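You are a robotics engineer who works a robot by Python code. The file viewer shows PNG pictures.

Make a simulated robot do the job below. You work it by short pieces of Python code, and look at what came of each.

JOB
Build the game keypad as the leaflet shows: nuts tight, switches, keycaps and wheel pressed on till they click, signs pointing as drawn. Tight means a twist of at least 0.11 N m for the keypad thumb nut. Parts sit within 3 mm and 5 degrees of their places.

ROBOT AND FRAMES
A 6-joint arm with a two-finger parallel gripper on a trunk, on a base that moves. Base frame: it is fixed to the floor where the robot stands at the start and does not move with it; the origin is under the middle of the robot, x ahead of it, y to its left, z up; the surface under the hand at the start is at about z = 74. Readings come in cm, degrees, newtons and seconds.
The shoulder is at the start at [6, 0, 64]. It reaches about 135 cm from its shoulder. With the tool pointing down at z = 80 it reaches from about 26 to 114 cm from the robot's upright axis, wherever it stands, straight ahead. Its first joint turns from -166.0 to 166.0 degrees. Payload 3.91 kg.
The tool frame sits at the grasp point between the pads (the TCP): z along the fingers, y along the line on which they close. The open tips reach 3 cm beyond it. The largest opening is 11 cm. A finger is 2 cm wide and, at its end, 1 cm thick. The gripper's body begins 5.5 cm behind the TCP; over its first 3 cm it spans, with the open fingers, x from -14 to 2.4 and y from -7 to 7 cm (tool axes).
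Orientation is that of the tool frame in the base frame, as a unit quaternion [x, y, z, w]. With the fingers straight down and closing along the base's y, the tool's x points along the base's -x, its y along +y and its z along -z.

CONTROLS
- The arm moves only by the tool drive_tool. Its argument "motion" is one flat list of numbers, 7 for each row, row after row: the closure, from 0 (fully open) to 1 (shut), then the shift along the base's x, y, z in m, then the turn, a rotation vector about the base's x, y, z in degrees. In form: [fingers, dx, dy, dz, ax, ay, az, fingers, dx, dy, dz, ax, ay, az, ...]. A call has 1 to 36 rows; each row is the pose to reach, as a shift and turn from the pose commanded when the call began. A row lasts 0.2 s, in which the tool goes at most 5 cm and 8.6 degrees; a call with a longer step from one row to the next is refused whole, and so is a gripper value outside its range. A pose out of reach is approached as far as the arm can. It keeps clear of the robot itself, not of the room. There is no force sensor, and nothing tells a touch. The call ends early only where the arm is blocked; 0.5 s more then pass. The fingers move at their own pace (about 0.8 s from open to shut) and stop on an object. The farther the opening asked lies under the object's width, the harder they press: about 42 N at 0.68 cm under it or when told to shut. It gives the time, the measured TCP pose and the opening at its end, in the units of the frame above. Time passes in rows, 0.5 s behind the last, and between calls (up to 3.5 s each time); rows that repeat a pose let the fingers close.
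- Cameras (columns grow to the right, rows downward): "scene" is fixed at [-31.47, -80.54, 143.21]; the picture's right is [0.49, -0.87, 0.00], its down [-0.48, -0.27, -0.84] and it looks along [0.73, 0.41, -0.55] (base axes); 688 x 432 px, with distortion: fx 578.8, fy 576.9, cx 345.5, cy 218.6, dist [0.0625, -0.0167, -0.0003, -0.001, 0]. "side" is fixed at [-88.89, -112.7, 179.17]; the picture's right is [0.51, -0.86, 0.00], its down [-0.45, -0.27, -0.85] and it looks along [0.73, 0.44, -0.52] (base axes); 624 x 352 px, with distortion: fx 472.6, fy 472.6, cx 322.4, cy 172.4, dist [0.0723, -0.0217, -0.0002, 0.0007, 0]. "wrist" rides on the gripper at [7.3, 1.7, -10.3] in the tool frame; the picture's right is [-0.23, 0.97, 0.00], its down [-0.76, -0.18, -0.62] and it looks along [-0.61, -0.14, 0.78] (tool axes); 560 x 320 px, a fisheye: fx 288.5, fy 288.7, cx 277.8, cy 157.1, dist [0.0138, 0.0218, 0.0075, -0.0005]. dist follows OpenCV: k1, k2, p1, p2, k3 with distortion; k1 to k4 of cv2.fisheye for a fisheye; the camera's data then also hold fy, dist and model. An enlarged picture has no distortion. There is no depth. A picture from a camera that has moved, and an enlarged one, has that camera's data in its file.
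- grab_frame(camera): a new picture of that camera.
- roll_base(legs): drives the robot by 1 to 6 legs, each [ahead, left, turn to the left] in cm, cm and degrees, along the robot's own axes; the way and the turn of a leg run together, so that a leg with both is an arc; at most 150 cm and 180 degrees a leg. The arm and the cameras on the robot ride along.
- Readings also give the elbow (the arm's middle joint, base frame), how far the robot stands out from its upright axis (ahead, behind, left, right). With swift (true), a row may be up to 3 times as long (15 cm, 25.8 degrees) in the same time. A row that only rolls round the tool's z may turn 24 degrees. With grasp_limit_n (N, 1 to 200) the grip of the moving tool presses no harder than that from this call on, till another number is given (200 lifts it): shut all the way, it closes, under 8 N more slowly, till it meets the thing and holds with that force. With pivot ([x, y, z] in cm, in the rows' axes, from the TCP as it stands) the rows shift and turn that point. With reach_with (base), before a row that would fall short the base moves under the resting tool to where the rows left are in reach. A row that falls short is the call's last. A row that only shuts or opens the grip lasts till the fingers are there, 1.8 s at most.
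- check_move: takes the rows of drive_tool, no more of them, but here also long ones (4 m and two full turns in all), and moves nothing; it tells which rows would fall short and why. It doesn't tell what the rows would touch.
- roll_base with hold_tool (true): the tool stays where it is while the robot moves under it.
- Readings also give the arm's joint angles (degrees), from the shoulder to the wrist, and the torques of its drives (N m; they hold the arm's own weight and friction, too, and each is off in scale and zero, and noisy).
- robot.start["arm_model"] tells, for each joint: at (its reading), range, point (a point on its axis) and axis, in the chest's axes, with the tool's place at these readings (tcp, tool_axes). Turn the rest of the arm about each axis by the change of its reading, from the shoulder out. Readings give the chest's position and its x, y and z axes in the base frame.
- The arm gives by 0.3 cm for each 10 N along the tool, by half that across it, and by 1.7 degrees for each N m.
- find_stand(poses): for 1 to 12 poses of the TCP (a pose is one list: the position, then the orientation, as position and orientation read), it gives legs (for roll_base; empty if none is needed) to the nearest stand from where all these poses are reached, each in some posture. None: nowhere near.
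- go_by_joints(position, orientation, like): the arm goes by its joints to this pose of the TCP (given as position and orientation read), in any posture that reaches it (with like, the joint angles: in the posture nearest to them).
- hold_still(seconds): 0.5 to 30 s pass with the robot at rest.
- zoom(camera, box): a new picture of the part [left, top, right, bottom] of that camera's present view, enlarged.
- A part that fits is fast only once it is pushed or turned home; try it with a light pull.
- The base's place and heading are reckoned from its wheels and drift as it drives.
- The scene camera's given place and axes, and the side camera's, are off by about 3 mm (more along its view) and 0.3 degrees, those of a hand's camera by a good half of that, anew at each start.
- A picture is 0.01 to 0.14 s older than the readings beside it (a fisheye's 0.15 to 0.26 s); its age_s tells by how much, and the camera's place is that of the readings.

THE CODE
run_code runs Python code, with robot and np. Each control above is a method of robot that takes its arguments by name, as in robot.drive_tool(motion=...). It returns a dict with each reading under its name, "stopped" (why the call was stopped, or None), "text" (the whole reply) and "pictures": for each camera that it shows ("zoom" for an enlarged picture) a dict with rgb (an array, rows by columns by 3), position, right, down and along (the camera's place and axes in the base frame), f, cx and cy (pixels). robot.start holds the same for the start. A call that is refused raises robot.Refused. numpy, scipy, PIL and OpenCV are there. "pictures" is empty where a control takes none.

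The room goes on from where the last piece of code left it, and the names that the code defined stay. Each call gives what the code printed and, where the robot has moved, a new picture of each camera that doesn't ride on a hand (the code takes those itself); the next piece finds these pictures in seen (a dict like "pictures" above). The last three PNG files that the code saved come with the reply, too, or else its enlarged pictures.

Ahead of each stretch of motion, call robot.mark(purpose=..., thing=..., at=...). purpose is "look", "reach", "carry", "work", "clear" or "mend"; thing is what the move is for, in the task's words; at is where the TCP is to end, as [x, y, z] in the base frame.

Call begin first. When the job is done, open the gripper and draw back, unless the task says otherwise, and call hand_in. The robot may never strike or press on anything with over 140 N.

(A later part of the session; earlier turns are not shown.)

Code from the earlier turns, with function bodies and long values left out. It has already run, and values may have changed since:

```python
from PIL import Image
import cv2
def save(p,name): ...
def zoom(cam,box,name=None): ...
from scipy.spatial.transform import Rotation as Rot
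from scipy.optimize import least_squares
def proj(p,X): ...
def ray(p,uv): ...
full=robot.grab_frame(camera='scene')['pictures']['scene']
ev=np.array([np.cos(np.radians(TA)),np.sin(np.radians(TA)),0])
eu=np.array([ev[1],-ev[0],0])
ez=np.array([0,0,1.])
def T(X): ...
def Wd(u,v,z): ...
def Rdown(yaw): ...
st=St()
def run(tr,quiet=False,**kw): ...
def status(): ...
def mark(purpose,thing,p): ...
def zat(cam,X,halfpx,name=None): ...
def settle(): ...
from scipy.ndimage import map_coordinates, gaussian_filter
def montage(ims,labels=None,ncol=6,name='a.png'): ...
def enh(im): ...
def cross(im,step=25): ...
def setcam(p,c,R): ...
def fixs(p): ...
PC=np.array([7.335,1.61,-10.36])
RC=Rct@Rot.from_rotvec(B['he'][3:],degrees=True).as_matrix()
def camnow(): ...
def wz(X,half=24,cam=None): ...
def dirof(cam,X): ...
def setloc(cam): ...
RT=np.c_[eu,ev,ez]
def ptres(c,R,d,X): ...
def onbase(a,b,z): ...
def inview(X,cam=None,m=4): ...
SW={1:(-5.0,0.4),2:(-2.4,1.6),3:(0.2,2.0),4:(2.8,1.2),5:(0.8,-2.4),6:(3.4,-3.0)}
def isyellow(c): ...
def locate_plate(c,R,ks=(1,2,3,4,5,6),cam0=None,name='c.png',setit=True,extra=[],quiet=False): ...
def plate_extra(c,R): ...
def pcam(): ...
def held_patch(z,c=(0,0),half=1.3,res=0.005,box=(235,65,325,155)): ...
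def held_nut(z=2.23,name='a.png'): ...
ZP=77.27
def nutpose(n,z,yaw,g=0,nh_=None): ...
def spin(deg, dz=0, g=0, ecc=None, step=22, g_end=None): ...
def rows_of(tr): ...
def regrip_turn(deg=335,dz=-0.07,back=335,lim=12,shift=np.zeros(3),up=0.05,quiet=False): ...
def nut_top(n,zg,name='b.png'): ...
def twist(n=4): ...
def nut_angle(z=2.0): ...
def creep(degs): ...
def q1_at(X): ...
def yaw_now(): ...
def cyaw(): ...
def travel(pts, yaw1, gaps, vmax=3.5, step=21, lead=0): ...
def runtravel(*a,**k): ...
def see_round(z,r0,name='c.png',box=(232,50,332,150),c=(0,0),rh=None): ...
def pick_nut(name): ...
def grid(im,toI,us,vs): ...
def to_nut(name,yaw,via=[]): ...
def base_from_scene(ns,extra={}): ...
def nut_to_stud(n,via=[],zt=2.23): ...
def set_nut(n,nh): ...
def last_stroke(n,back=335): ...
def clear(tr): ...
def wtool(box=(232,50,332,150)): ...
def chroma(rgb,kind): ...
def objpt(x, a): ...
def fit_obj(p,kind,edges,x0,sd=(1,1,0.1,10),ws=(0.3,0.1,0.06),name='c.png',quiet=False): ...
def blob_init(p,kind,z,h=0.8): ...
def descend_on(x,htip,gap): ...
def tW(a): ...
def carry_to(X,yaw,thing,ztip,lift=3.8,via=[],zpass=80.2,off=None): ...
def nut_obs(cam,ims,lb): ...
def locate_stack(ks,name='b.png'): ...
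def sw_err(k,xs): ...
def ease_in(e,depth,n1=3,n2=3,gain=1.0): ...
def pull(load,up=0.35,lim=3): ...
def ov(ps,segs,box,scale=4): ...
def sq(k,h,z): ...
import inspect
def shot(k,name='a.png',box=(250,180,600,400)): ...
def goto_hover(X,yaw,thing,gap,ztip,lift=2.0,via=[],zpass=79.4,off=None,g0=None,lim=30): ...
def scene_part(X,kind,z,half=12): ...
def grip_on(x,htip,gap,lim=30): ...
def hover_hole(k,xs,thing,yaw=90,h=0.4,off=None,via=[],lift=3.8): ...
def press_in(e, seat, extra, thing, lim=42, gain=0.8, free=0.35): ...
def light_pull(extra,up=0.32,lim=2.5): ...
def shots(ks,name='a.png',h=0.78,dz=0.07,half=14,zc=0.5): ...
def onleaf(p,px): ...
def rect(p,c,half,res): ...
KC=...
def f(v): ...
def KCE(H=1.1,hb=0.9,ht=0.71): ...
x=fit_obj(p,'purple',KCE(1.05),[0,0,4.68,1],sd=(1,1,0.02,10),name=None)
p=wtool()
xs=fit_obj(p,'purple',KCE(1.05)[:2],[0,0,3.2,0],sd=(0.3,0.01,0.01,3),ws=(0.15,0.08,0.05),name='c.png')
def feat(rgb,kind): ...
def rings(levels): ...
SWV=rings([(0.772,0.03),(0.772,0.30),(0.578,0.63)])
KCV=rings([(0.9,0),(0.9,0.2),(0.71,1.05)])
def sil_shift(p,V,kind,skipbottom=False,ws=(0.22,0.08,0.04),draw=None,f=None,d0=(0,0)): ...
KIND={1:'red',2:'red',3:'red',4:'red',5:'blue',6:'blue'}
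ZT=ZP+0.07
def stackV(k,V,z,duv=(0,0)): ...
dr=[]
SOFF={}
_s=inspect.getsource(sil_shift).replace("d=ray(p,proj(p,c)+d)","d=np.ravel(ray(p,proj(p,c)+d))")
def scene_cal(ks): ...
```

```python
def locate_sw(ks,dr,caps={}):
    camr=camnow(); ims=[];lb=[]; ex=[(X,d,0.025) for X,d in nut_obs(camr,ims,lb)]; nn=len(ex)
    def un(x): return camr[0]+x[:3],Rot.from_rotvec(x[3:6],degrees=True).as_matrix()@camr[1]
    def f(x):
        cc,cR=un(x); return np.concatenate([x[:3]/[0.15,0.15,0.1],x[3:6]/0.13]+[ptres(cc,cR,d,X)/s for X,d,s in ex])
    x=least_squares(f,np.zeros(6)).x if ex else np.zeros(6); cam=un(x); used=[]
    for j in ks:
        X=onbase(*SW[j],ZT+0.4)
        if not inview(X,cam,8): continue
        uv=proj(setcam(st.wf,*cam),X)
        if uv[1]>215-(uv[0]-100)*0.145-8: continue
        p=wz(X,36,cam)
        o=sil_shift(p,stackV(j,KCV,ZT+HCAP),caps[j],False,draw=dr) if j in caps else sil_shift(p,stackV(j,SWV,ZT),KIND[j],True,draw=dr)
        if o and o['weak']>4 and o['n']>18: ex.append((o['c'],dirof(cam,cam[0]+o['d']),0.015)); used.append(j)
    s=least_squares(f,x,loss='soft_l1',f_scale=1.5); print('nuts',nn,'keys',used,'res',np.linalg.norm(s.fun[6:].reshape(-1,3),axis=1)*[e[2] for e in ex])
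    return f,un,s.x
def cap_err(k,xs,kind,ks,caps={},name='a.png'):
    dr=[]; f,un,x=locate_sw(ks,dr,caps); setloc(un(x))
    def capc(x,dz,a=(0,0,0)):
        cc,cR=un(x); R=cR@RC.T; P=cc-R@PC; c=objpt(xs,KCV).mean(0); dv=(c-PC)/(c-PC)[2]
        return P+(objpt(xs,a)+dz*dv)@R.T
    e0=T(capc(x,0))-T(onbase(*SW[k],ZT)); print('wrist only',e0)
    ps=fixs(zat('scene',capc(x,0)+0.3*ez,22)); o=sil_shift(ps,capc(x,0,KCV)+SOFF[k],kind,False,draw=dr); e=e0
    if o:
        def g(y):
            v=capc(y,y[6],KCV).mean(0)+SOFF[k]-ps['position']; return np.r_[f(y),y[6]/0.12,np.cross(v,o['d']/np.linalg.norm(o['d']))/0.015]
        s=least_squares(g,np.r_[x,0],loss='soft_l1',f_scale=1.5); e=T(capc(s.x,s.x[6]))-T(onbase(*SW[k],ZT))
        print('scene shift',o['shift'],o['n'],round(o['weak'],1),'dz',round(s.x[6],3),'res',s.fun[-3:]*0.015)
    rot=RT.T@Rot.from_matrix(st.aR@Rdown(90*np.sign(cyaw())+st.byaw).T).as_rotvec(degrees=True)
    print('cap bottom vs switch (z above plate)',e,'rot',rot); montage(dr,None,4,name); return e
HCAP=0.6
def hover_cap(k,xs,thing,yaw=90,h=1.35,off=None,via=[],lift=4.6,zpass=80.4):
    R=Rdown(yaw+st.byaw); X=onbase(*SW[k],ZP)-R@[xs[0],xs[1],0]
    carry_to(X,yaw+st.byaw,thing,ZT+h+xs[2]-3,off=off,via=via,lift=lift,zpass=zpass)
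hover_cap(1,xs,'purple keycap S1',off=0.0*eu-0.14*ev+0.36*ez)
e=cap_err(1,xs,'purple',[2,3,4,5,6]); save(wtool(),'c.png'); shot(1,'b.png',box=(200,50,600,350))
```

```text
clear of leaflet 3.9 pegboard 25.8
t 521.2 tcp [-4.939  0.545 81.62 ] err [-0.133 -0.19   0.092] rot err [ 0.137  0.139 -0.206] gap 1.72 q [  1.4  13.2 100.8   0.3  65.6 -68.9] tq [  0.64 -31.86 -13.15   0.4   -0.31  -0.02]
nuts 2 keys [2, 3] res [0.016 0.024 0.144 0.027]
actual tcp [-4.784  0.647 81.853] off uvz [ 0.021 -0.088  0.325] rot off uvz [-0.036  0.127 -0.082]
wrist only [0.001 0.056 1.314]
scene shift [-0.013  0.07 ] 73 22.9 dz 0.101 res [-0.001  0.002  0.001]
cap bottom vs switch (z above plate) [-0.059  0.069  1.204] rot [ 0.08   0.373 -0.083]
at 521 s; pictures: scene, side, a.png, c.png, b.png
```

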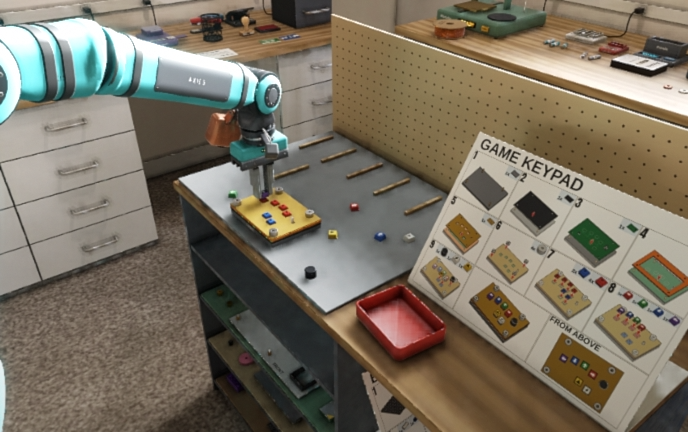

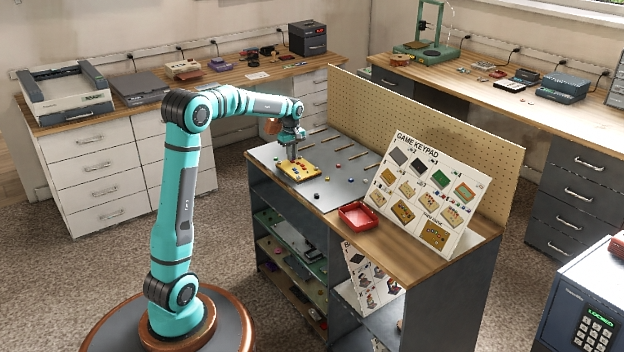

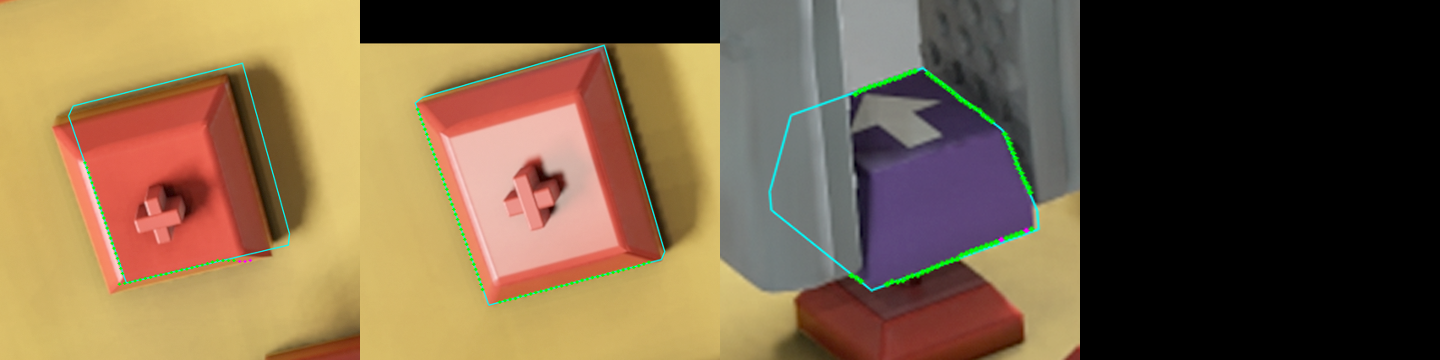

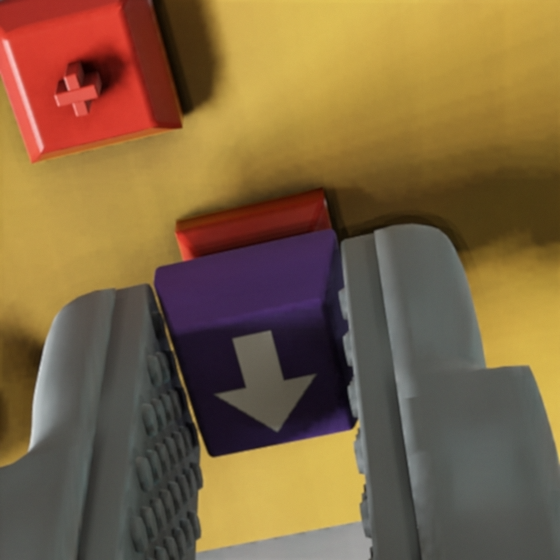

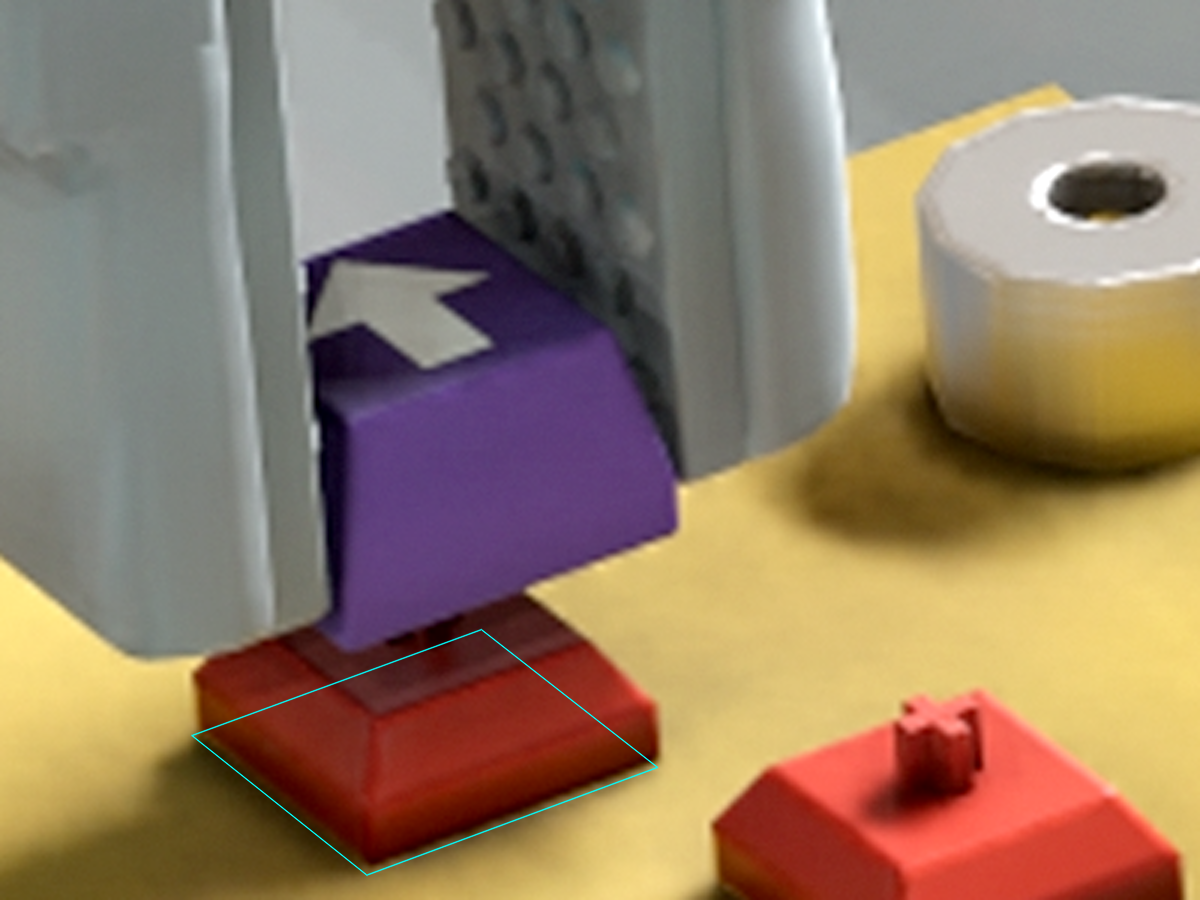

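```python
_s=inspect.getsource(feat).replace("if kind=='red': return (R-1.15*G)/s","if kind=='red': return (Bl-G)/s\n    if kind=='redcap': return (R-1.15*G)/s"); exec(_s)
mark('work','purple keycap S1',st.p-0.6*ez)
p0=st.cp.copy(); d=-(e[0]*eu+e[1]*ev)*0.85
run([(p0+0.6*d-0.05*ez,st.cR,0),(p0+d-0.15*ez,st.cR,0),(p0+d-0.32*ez,st.cR,0),(p0+d-0.5*ez,st.cR,0)],grasp_limit_n=42,quiet=True); settle(); status()
e=cap_err(1,xs,'purple',[2,3,4,5,6]); save(wtool(),'c.png'); shot(1,'b.png',box=(200,50,600,350))
```

```text
t 522.9 tcp [-4.883  0.438 81.23 ] err [-0.127 -0.239  0.202] rot err [ 0.137  0.139 -0.206] gap 1.69 q [  1.4  13.3 101.2   0.3  65.1 -68.9] tq [  1.34 -31.67 -12.55   0.48   0.13   0.01]
nuts 2 keys [2, 3] res [0.015 0.007 0.023 0.02 ]
actual tcp [-4.763  0.574 81.402] off uvz [-0.007 -0.103  0.375] rot off uvz [-0.146  0.117 -0.103]
wrist only [ 0.022 -0.023  0.864]
scene shift [0.011 0.063] 68 22.2 dz 0.076 res [-0.008  0.    -0.01 ]
cap bottom vs switch (z above plate) [-0.022 -0.006  0.768] rot [-0.03   0.363 -0.103]
at 523 s; pictures: scene, side, a.png, c.png, b.png
```

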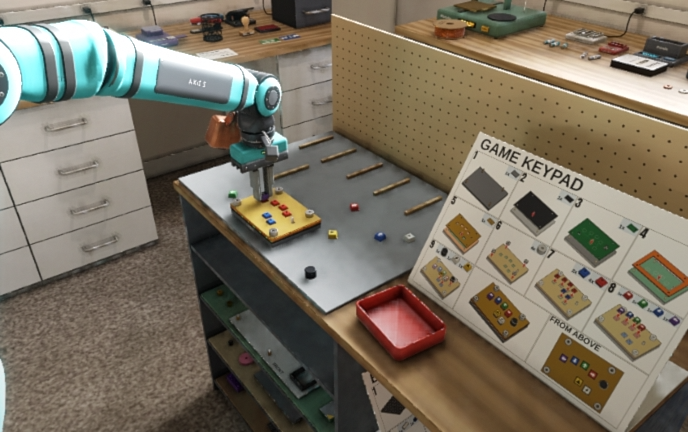

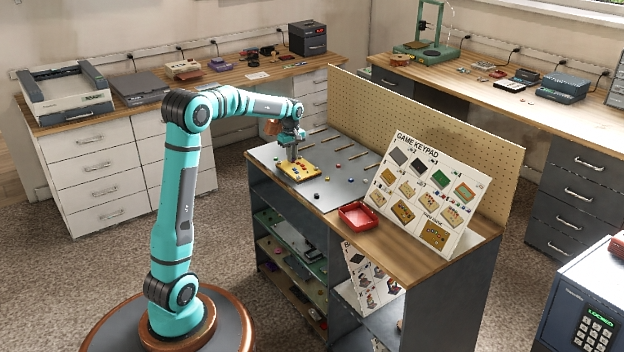

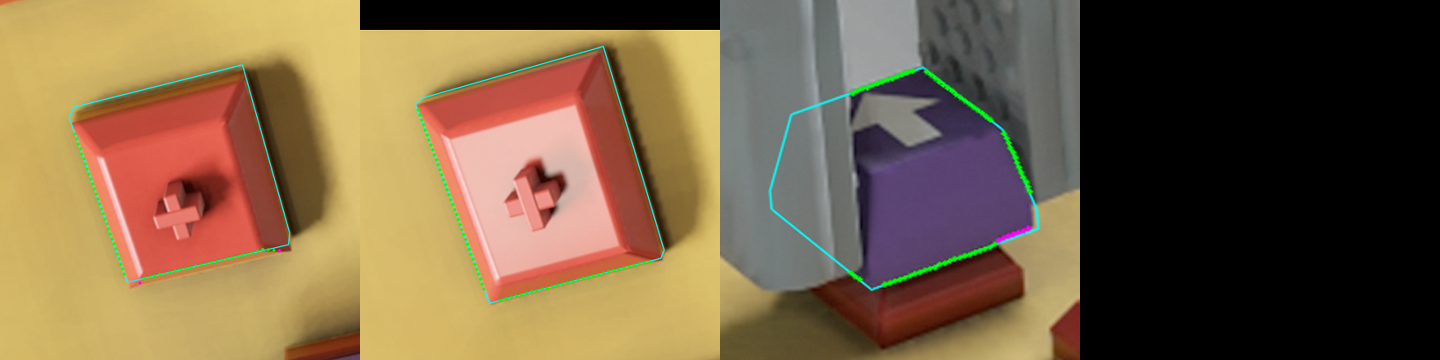

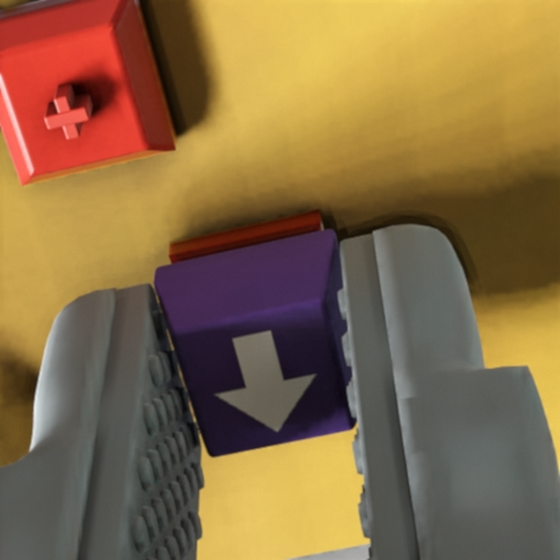

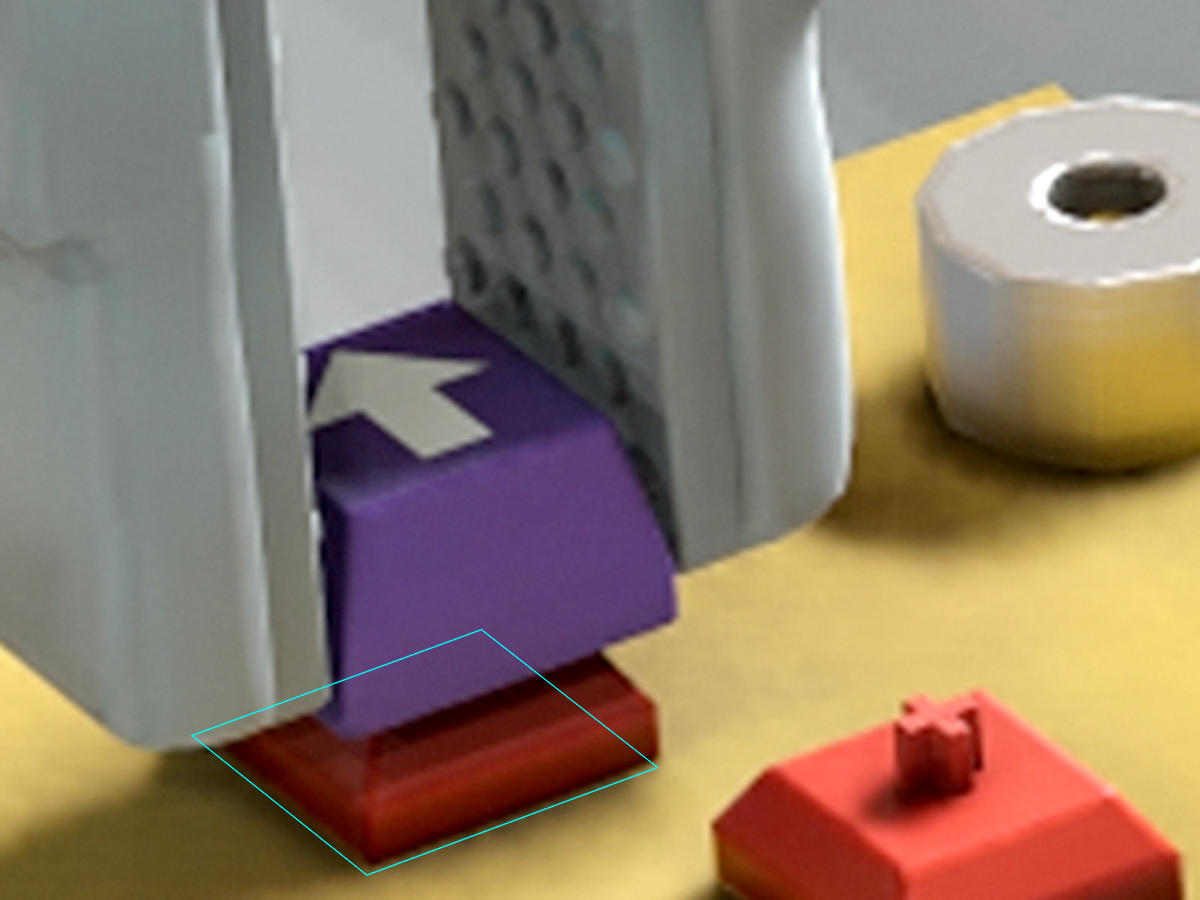

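```python
p0=st.cp.copy()
run([(p0-z*ez,st.cR,0) for z in (0.2,0.45,0.7)],quiet=True); settle(); status()
e=cap_err(1,xs,'purple',[2,3,4,5,6]); save(wtool(),'c.png'); shot(1,'b.png',box=(200,50,600,350))
```

```text
t 524.3 tcp [-4.885  0.546 81.13 ] err [-0.129 -0.131  0.802] rot err [ 0.169 -0.115 -0.11 ] gap 1.69 q [  1.5  13.5 101.2   0.4  64.9 -69. ] tq [  2.4  -23.48  -8.44  -0.15  -0.35  -0.01]
nuts 2 keys [2, 3] res [0.017 0.003 0.026 0.021]
actual tcp [-4.782  0.603 81.256] off uvz [-0.026 -0.074  0.928] rot off uvz [-0.079  0.245 -0.027]
wrist only [-0.004  0.01   0.717]
scene shift [0.021 0.028] 69 22.3 dz 0.023 res [-0.009 -0.001 -0.012]
cap bottom vs switch (z above plate) [-0.017  0.021  0.678] rot [ 0.037  0.491 -0.027]
at 524 s; pictures: scene, side, a.png, c.png, b.png
```

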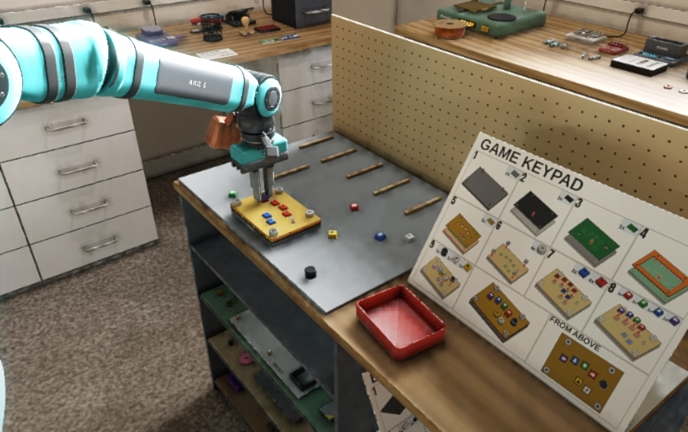

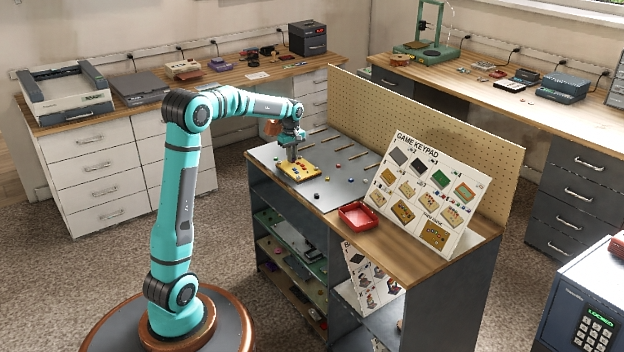

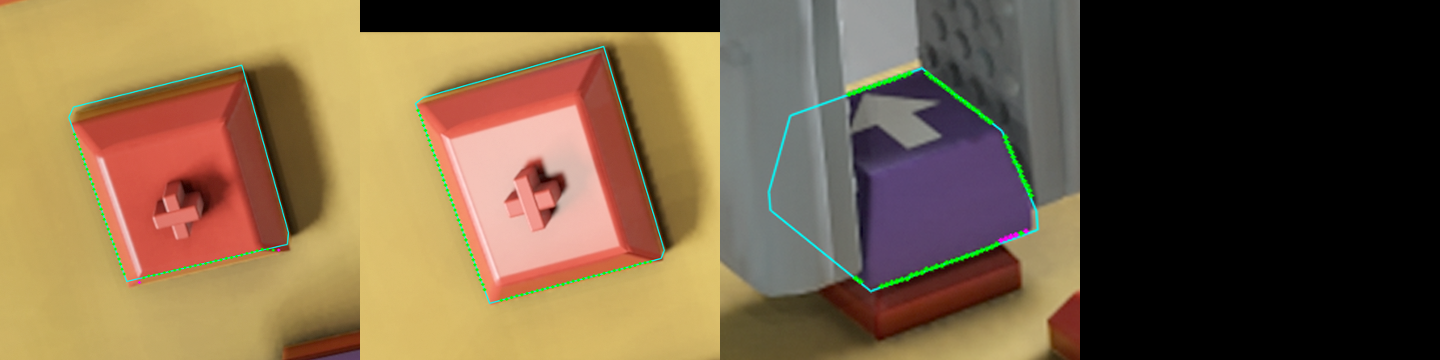

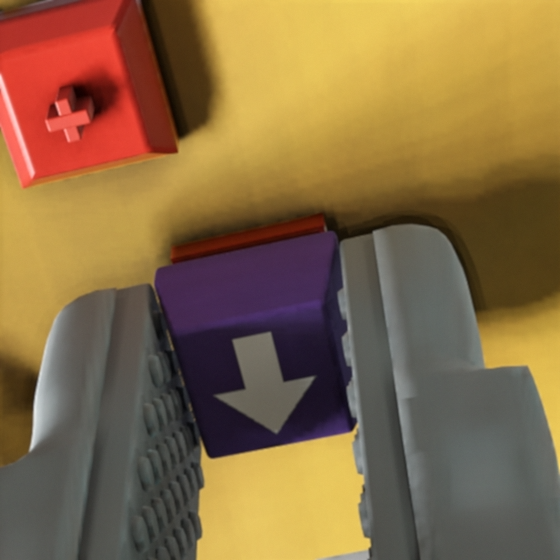

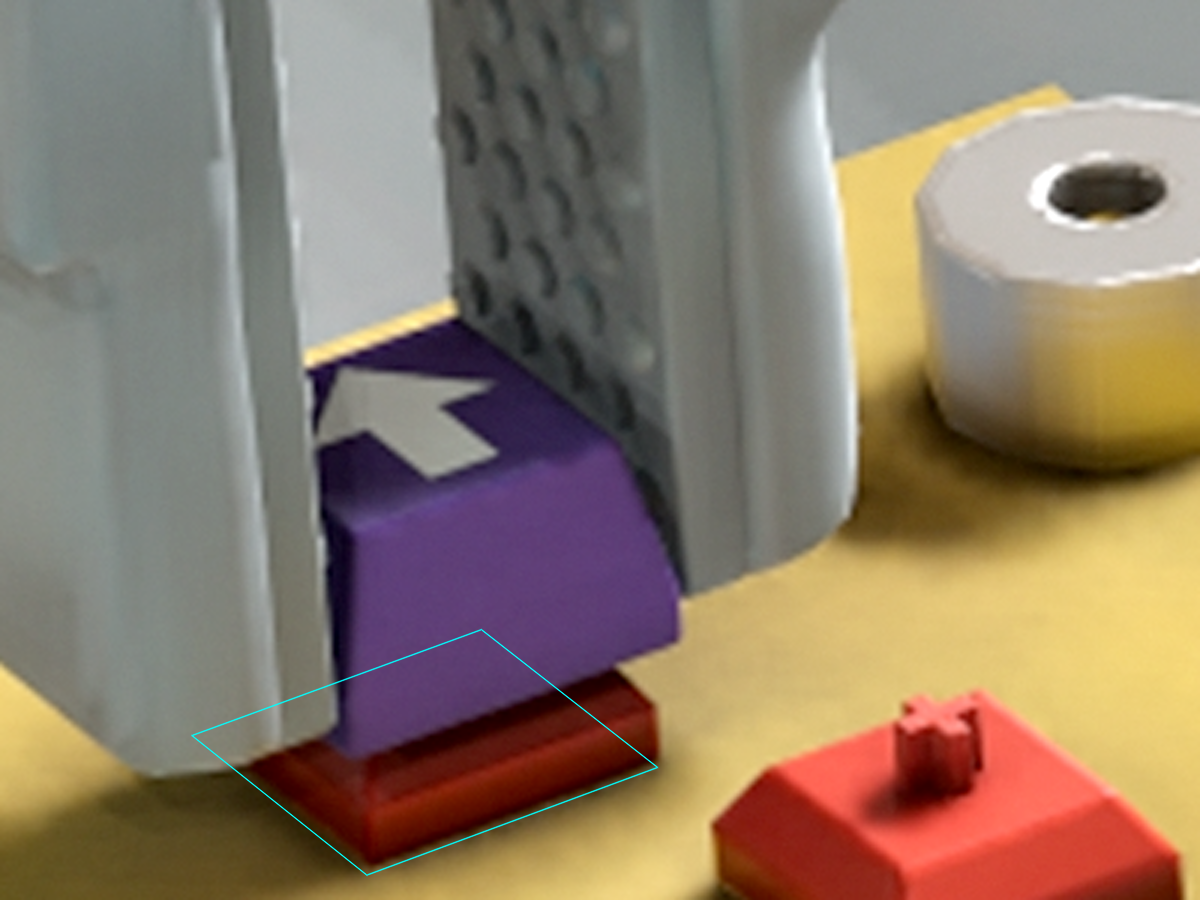

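```python
light_pull(0.5,up=0.42,lim=2)
save(wtool(),'c.png'); shot(1,'b.png',box=(200,50,600,350))
```

```text
t 526.5 tcp [-4.859  0.535 81.41 ] err [-0.103 -0.142  0.162] rot err [ 0.232  0.202 -0.11 ] gap 1.79 q [  1.5  13.4 101.    0.5  65.5 -69. ] tq [  0.57 -31.57 -12.42   0.47  -0.24  -0.05]
at 526 s; pictures: scene, side, c.png, b.png
```

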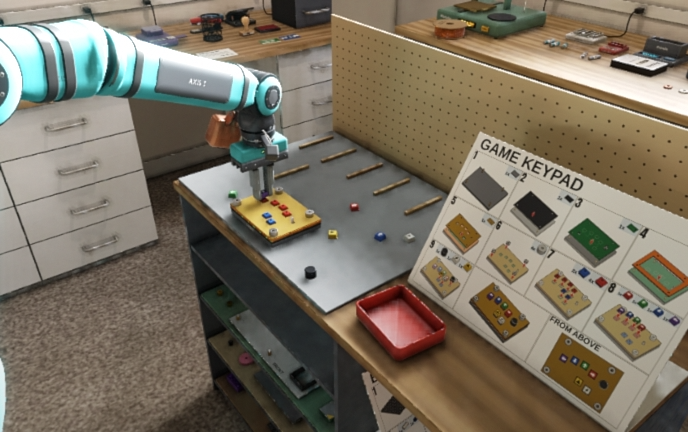

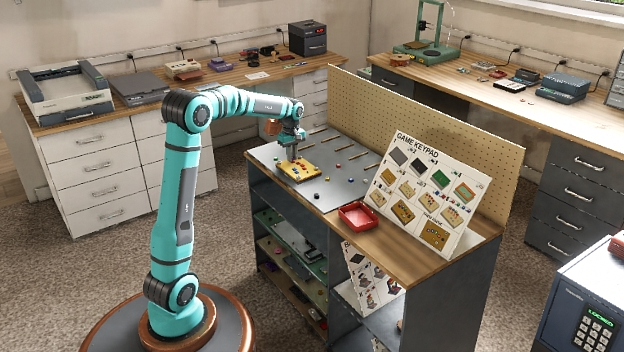

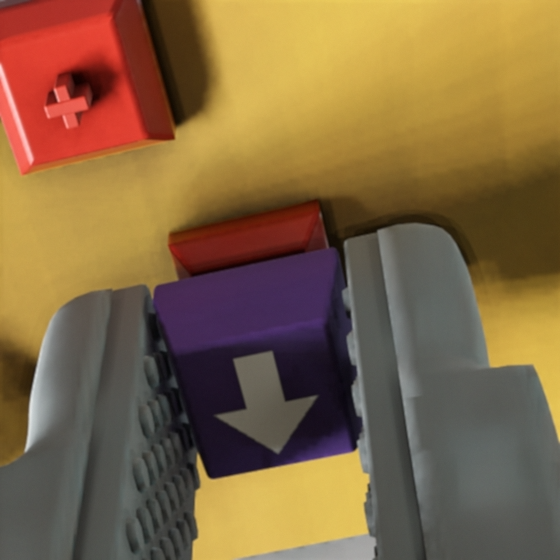

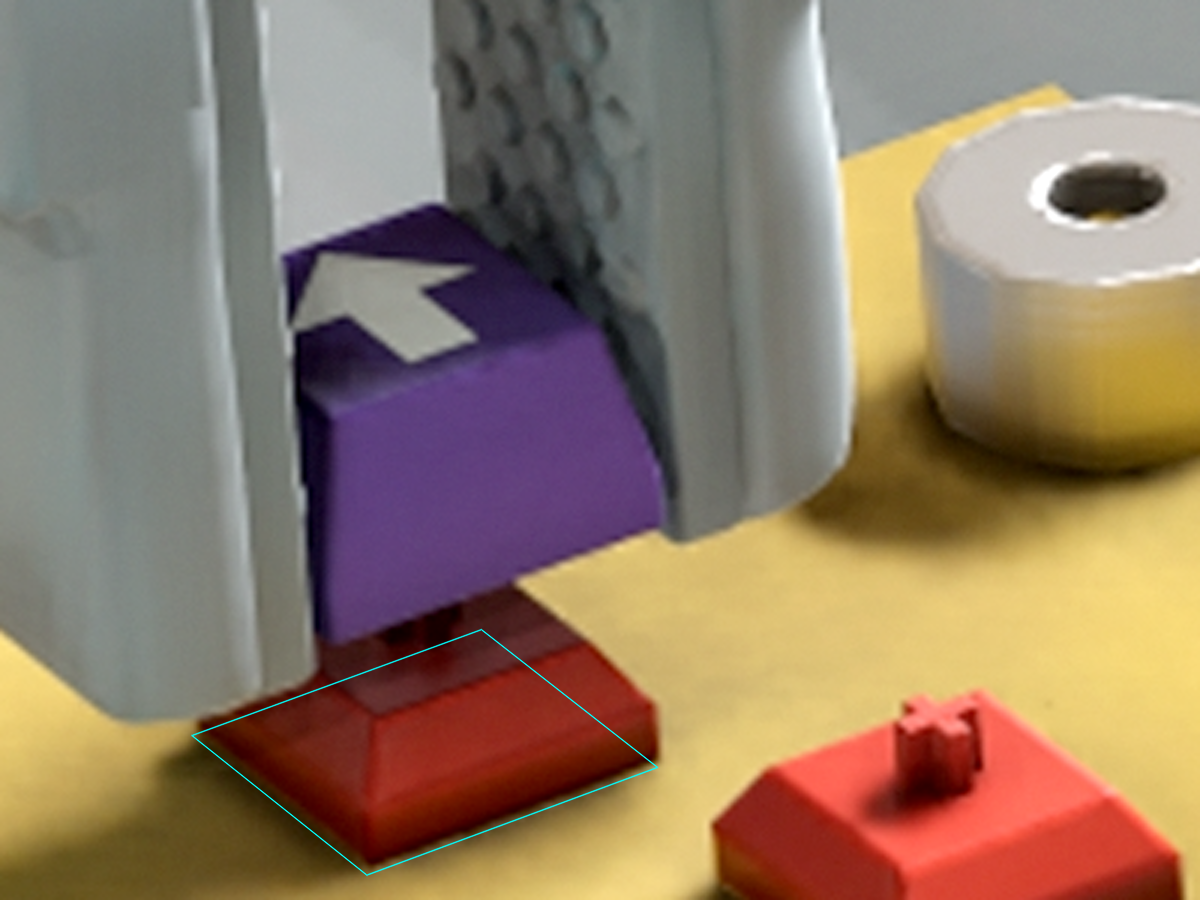

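```python
c=onleaf(full,(499,311)); a=zoom('scene',[466,286,534,338]); LF=rect(a,c,4.6,0.0065); 
a2=zoom('scene',[484,294,516,326]); LF2=rect(a2,c,4.6,0.0065); m=LF2.sum(2)>0; m=cv2.erode(m.astype(np.uint8),np.ones((7,7)))>0; LF[m]=LF2[m]
Image.fromarray(cross(enh(LF)[200:1250],100)).save('a.png'); print(LF.shape)
```

```text
(1415, 1415, 3)
at 526 s; pictures: a.png
```

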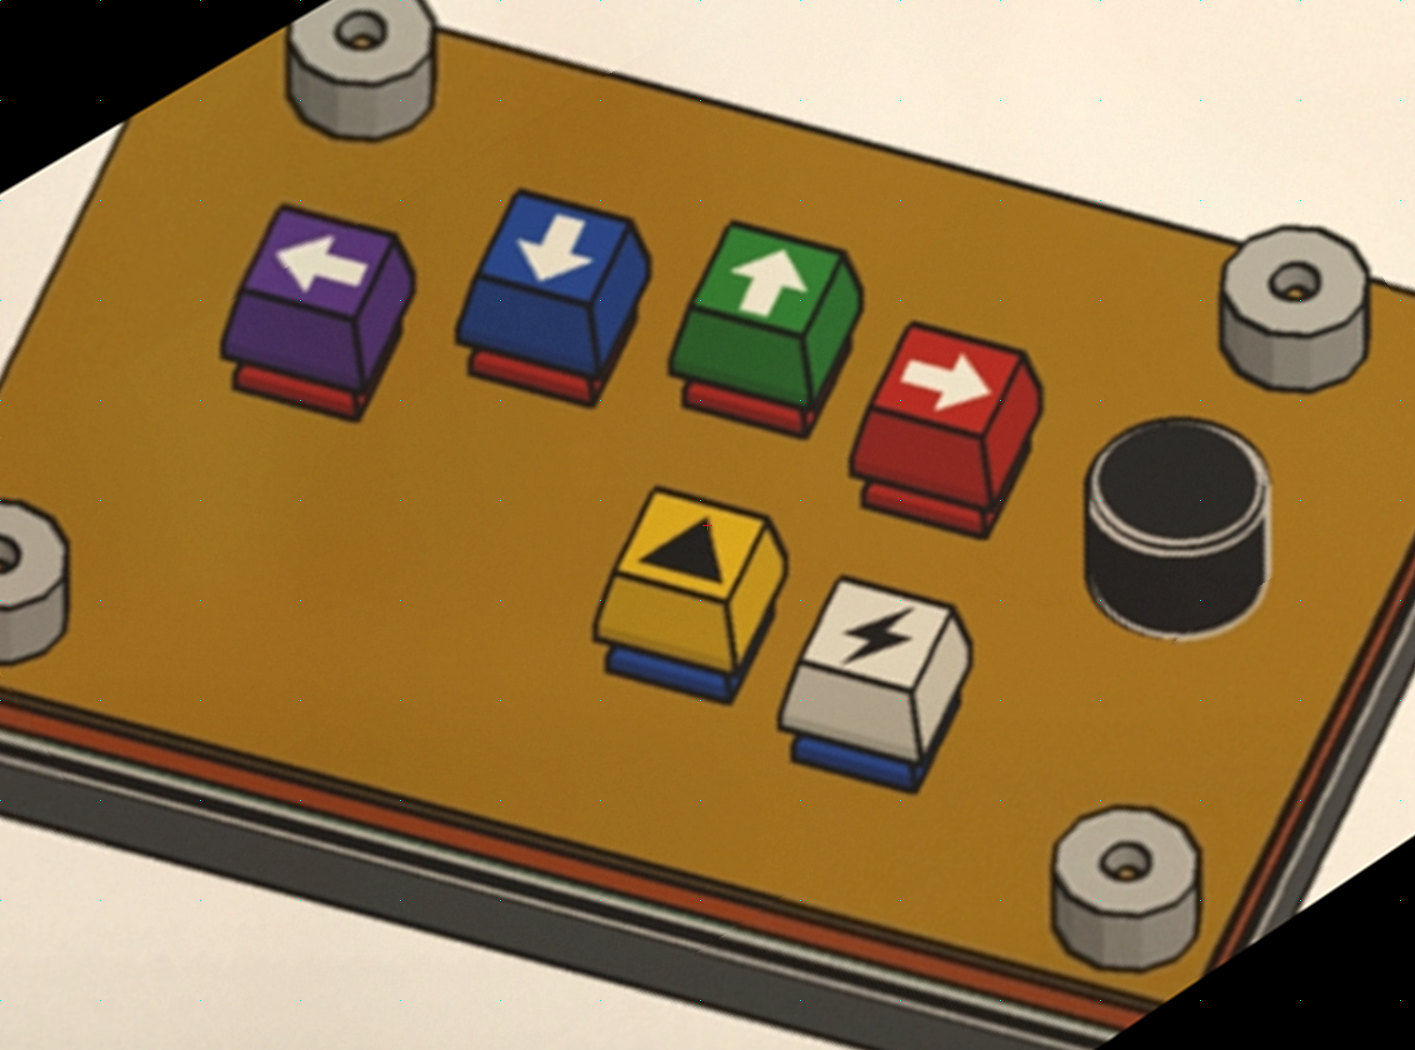

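```python
run([(st.cp,st.cR,0)],grasp_limit_n=42,quiet=True); settle(); status()
p=wtool(); xs=fit_obj(p,'purple',KCE(1.05)[:2],[0.12,0,2.95,0],sd=(0.3,0.01,0.01,3),ws=(0.15,0.08,0.05),name='c.png'); xs[1]=0
e=cap_err(1,xs,'purple',[2,3,4,5,6])
```

```text
t 527.6 tcp [-4.891  0.457 81.38 ] err [-0.135 -0.22   0.132] rot err [-0.118  0.107  0.048] gap 1.74 q [  1.3  13.3 101.2   0.   65.2 -68.6] tq [  0.98 -31.68 -13.31   0.44  -0.22  -0.08]
obj [ 0.053 -0.     2.959  0.869] edge med [-0.013  0.01 ] mad [0.013 0.01 ]
nuts 2 keys [2, 3] res [0.022 0.004 0.026 0.019]
actual tcp [-4.843  0.517 81.502] off uvz [-0.087 -0.159  0.255] rot off uvz [-0.127 -0.136 -0.054]
wrist only [-0.141 -0.079  1.204]
scene shift [ 0.06  -0.023] 60 20.1 dz -0.07 res [-0.019 -0.006 -0.031]
cap bottom vs switch (z above plate) [-0.1   -0.073  1.253] rot [-0.011  0.109 -0.054]
at 528 s; pictures: scene, side, c.png, a.png
```

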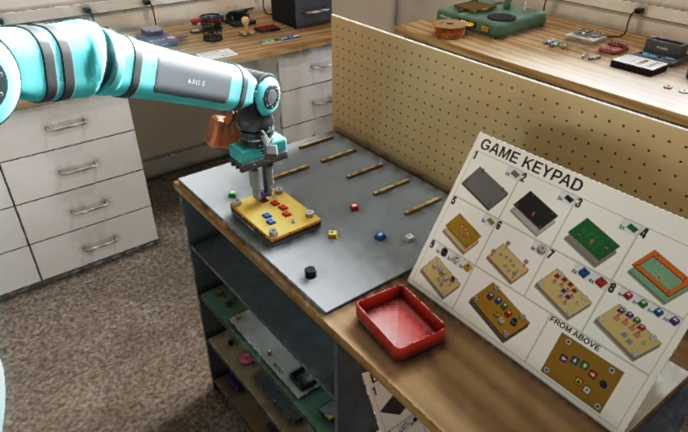

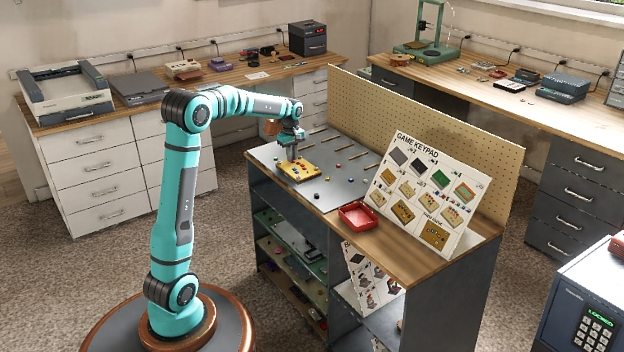

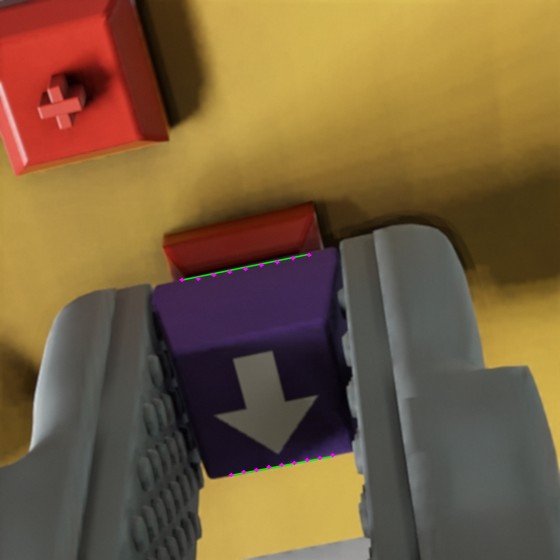

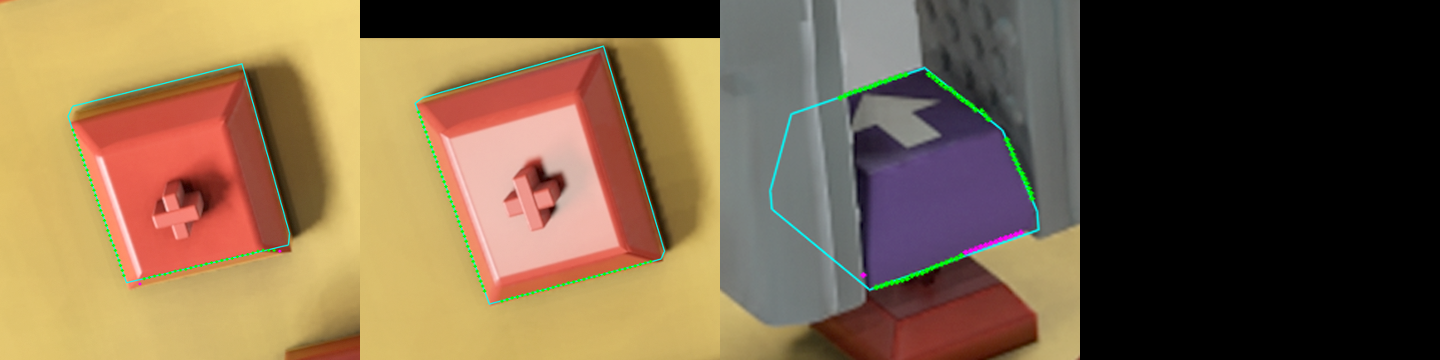

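```python
def press_cap(e,extra,thing,seat=0.66,gain=0.85,top=0.99):
    mark('work',thing,st.p-(e[2]-seat)*ez)
    p0=st.cp.copy(); d=-(e[0]*eu+e[1]*ev)*gain; h=max(e[2]-top,0.1); tot=e[2]-seat+extra
    ds=[0.3*h,0.8*h,h+0.12]
    while ds[-1]<tot-0.3: ds.append(ds[-1]+0.23)
    ds.append(tot)
    run([(p0+d*min(1,(i+1)/1.6)-z*ez,st.cR,0) for i,z in enumerate(ds)],quiet=True,grasp_limit_n=42); settle(); status()
press_cap(e,0.55,'purple keycap S1')
e=cap_err(1,xs,'purple',[2,3,4,5,6]); save(wtool(),'c.png'); shot(1,'b.png',box=(200,50,600,350))
```

```text
t 529.7 tcp [-4.798  0.572 80.84 ] err [-0.128 -0.167  0.735] rot err [-0.118  0.107  0.048] gap 1.74 q [  1.4  13.6 101.4   0.1  64.6 -68.7] tq [  1.91 -22.62  -8.05   0.06  -0.33  -0.04]
nuts 2 keys [2, 3] res [0.007 0.005 0.022 0.021]
actual tcp [-4.792  0.592 80.904] off uvz [-0.121 -0.146  0.8  ] rot off uvz [ 0.071 -0.111 -0.014]
wrist only [-0.092  0.007  0.606]
scene shift [ 0.062 -0.031] 70 21.5 dz -0.08 res [-0.02  -0.006 -0.033]
cap bottom vs switch (z above plate) [-0.045  0.01   0.667] rot [ 0.188  0.134 -0.014]
at 530 s; pictures: scene, side, a.png, c.png, b.png
```

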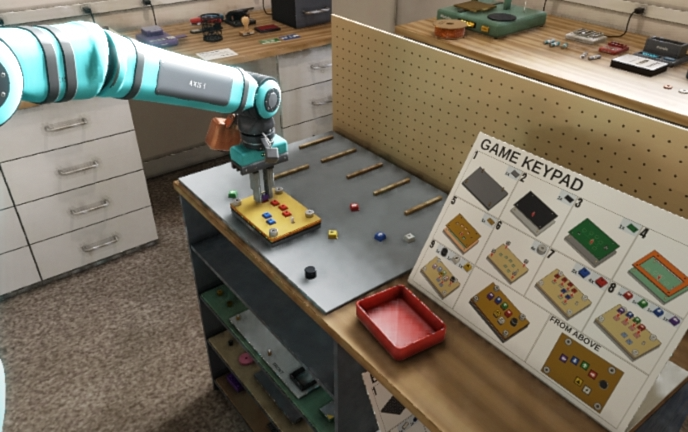

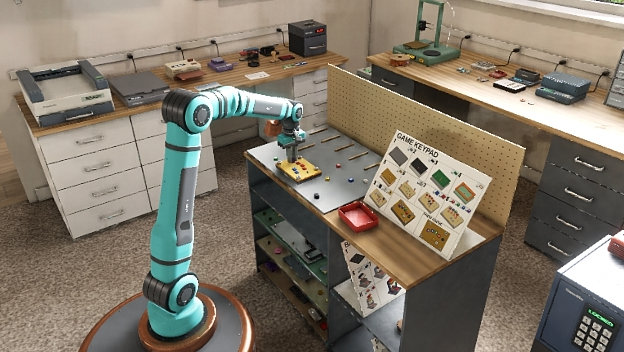

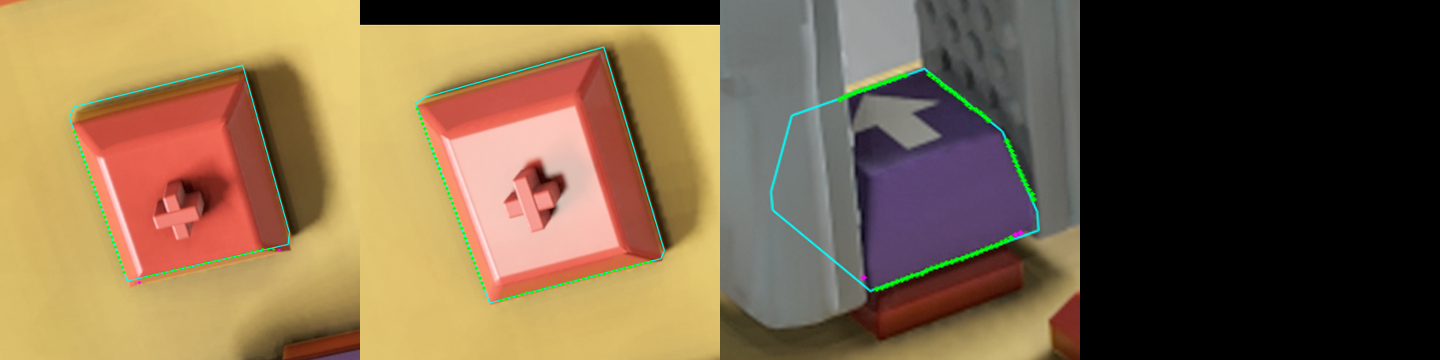

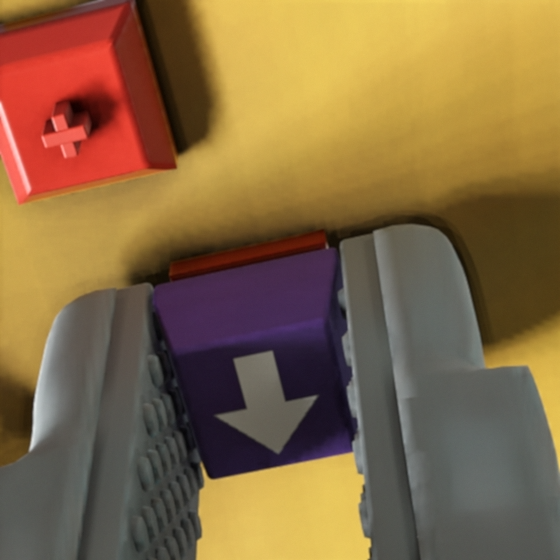

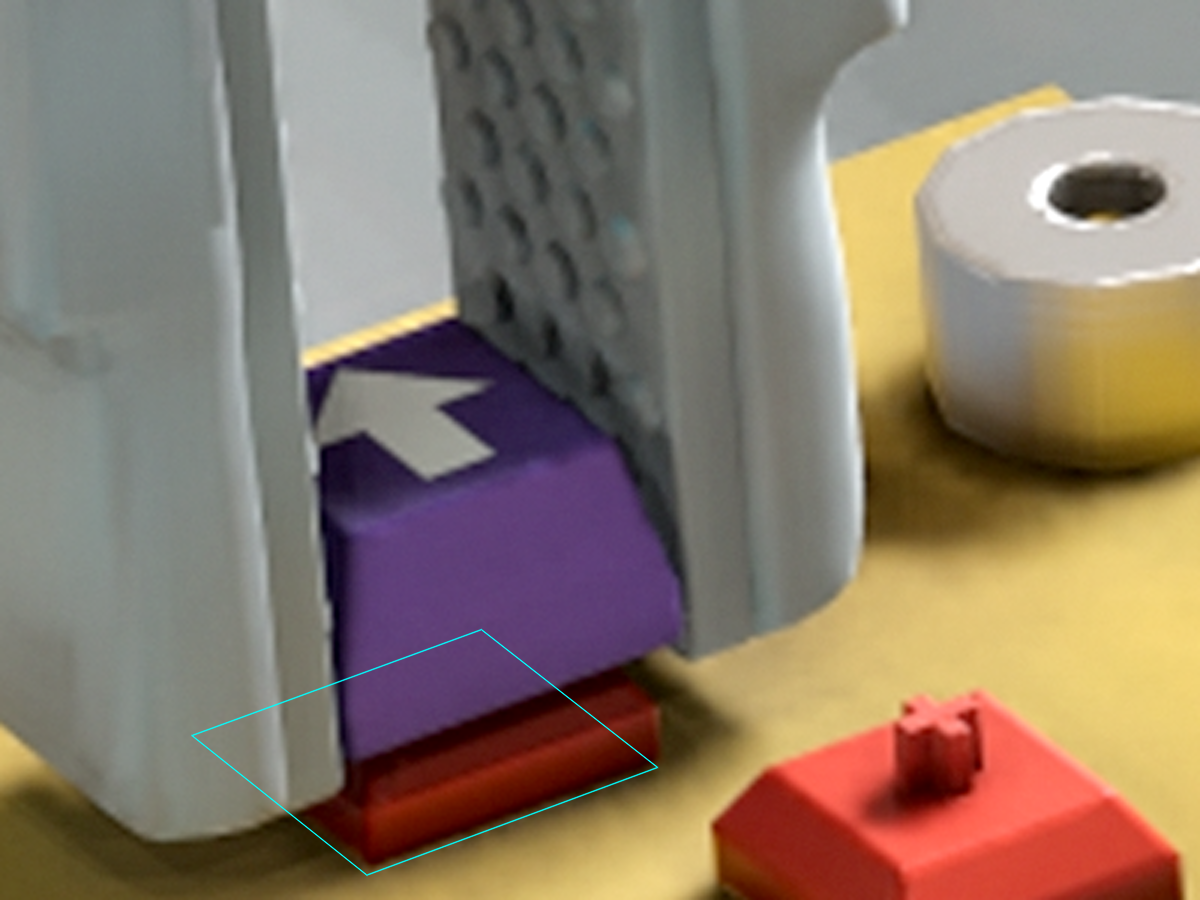

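```python
p0=st.cp.copy()
run([(p0,st.cR,0),(p0+0.1*ez,st.cR,0),(p0+0.2*ez,st.cR,0)],grasp_limit_n=1,quiet=True); settle(); status()
shot(1,'a.png',box=(200,50,600,350))
p0=st.cp.copy()
run([(p0+z*ez,st.cR,0) for z in (0.1,0.2,0.3,0.4)],quiet=True); settle(); status()
save(wtool(),'c.png'); shot(1,'b.png',box=(200,50,600,350))
```

```text
t 530.9 tcp [-4.799  0.419 80.44 ] err [-0.128 -0.319  0.135] rot err [ 0.042  0.075 -0.206] gap 1.78 q [  1.4  13.7 101.7   0.2  64.3 -68.8] tq [  2.02 -32.69 -12.87  -0.02  -0.25  -0.05]
t 532.7 tcp [-4.797  0.464 80.89 ] err [-0.126 -0.275  0.185] rot err [-0.117  0.107 -0.111] gap 1.78 q [  1.4  13.5 101.4   0.1  64.8 -68.8] tq [  0.93 -32.32 -13.26   0.46  -0.19  -0.01]
at 533 s; pictures: scene, side, a.png, c.png, b.png
```

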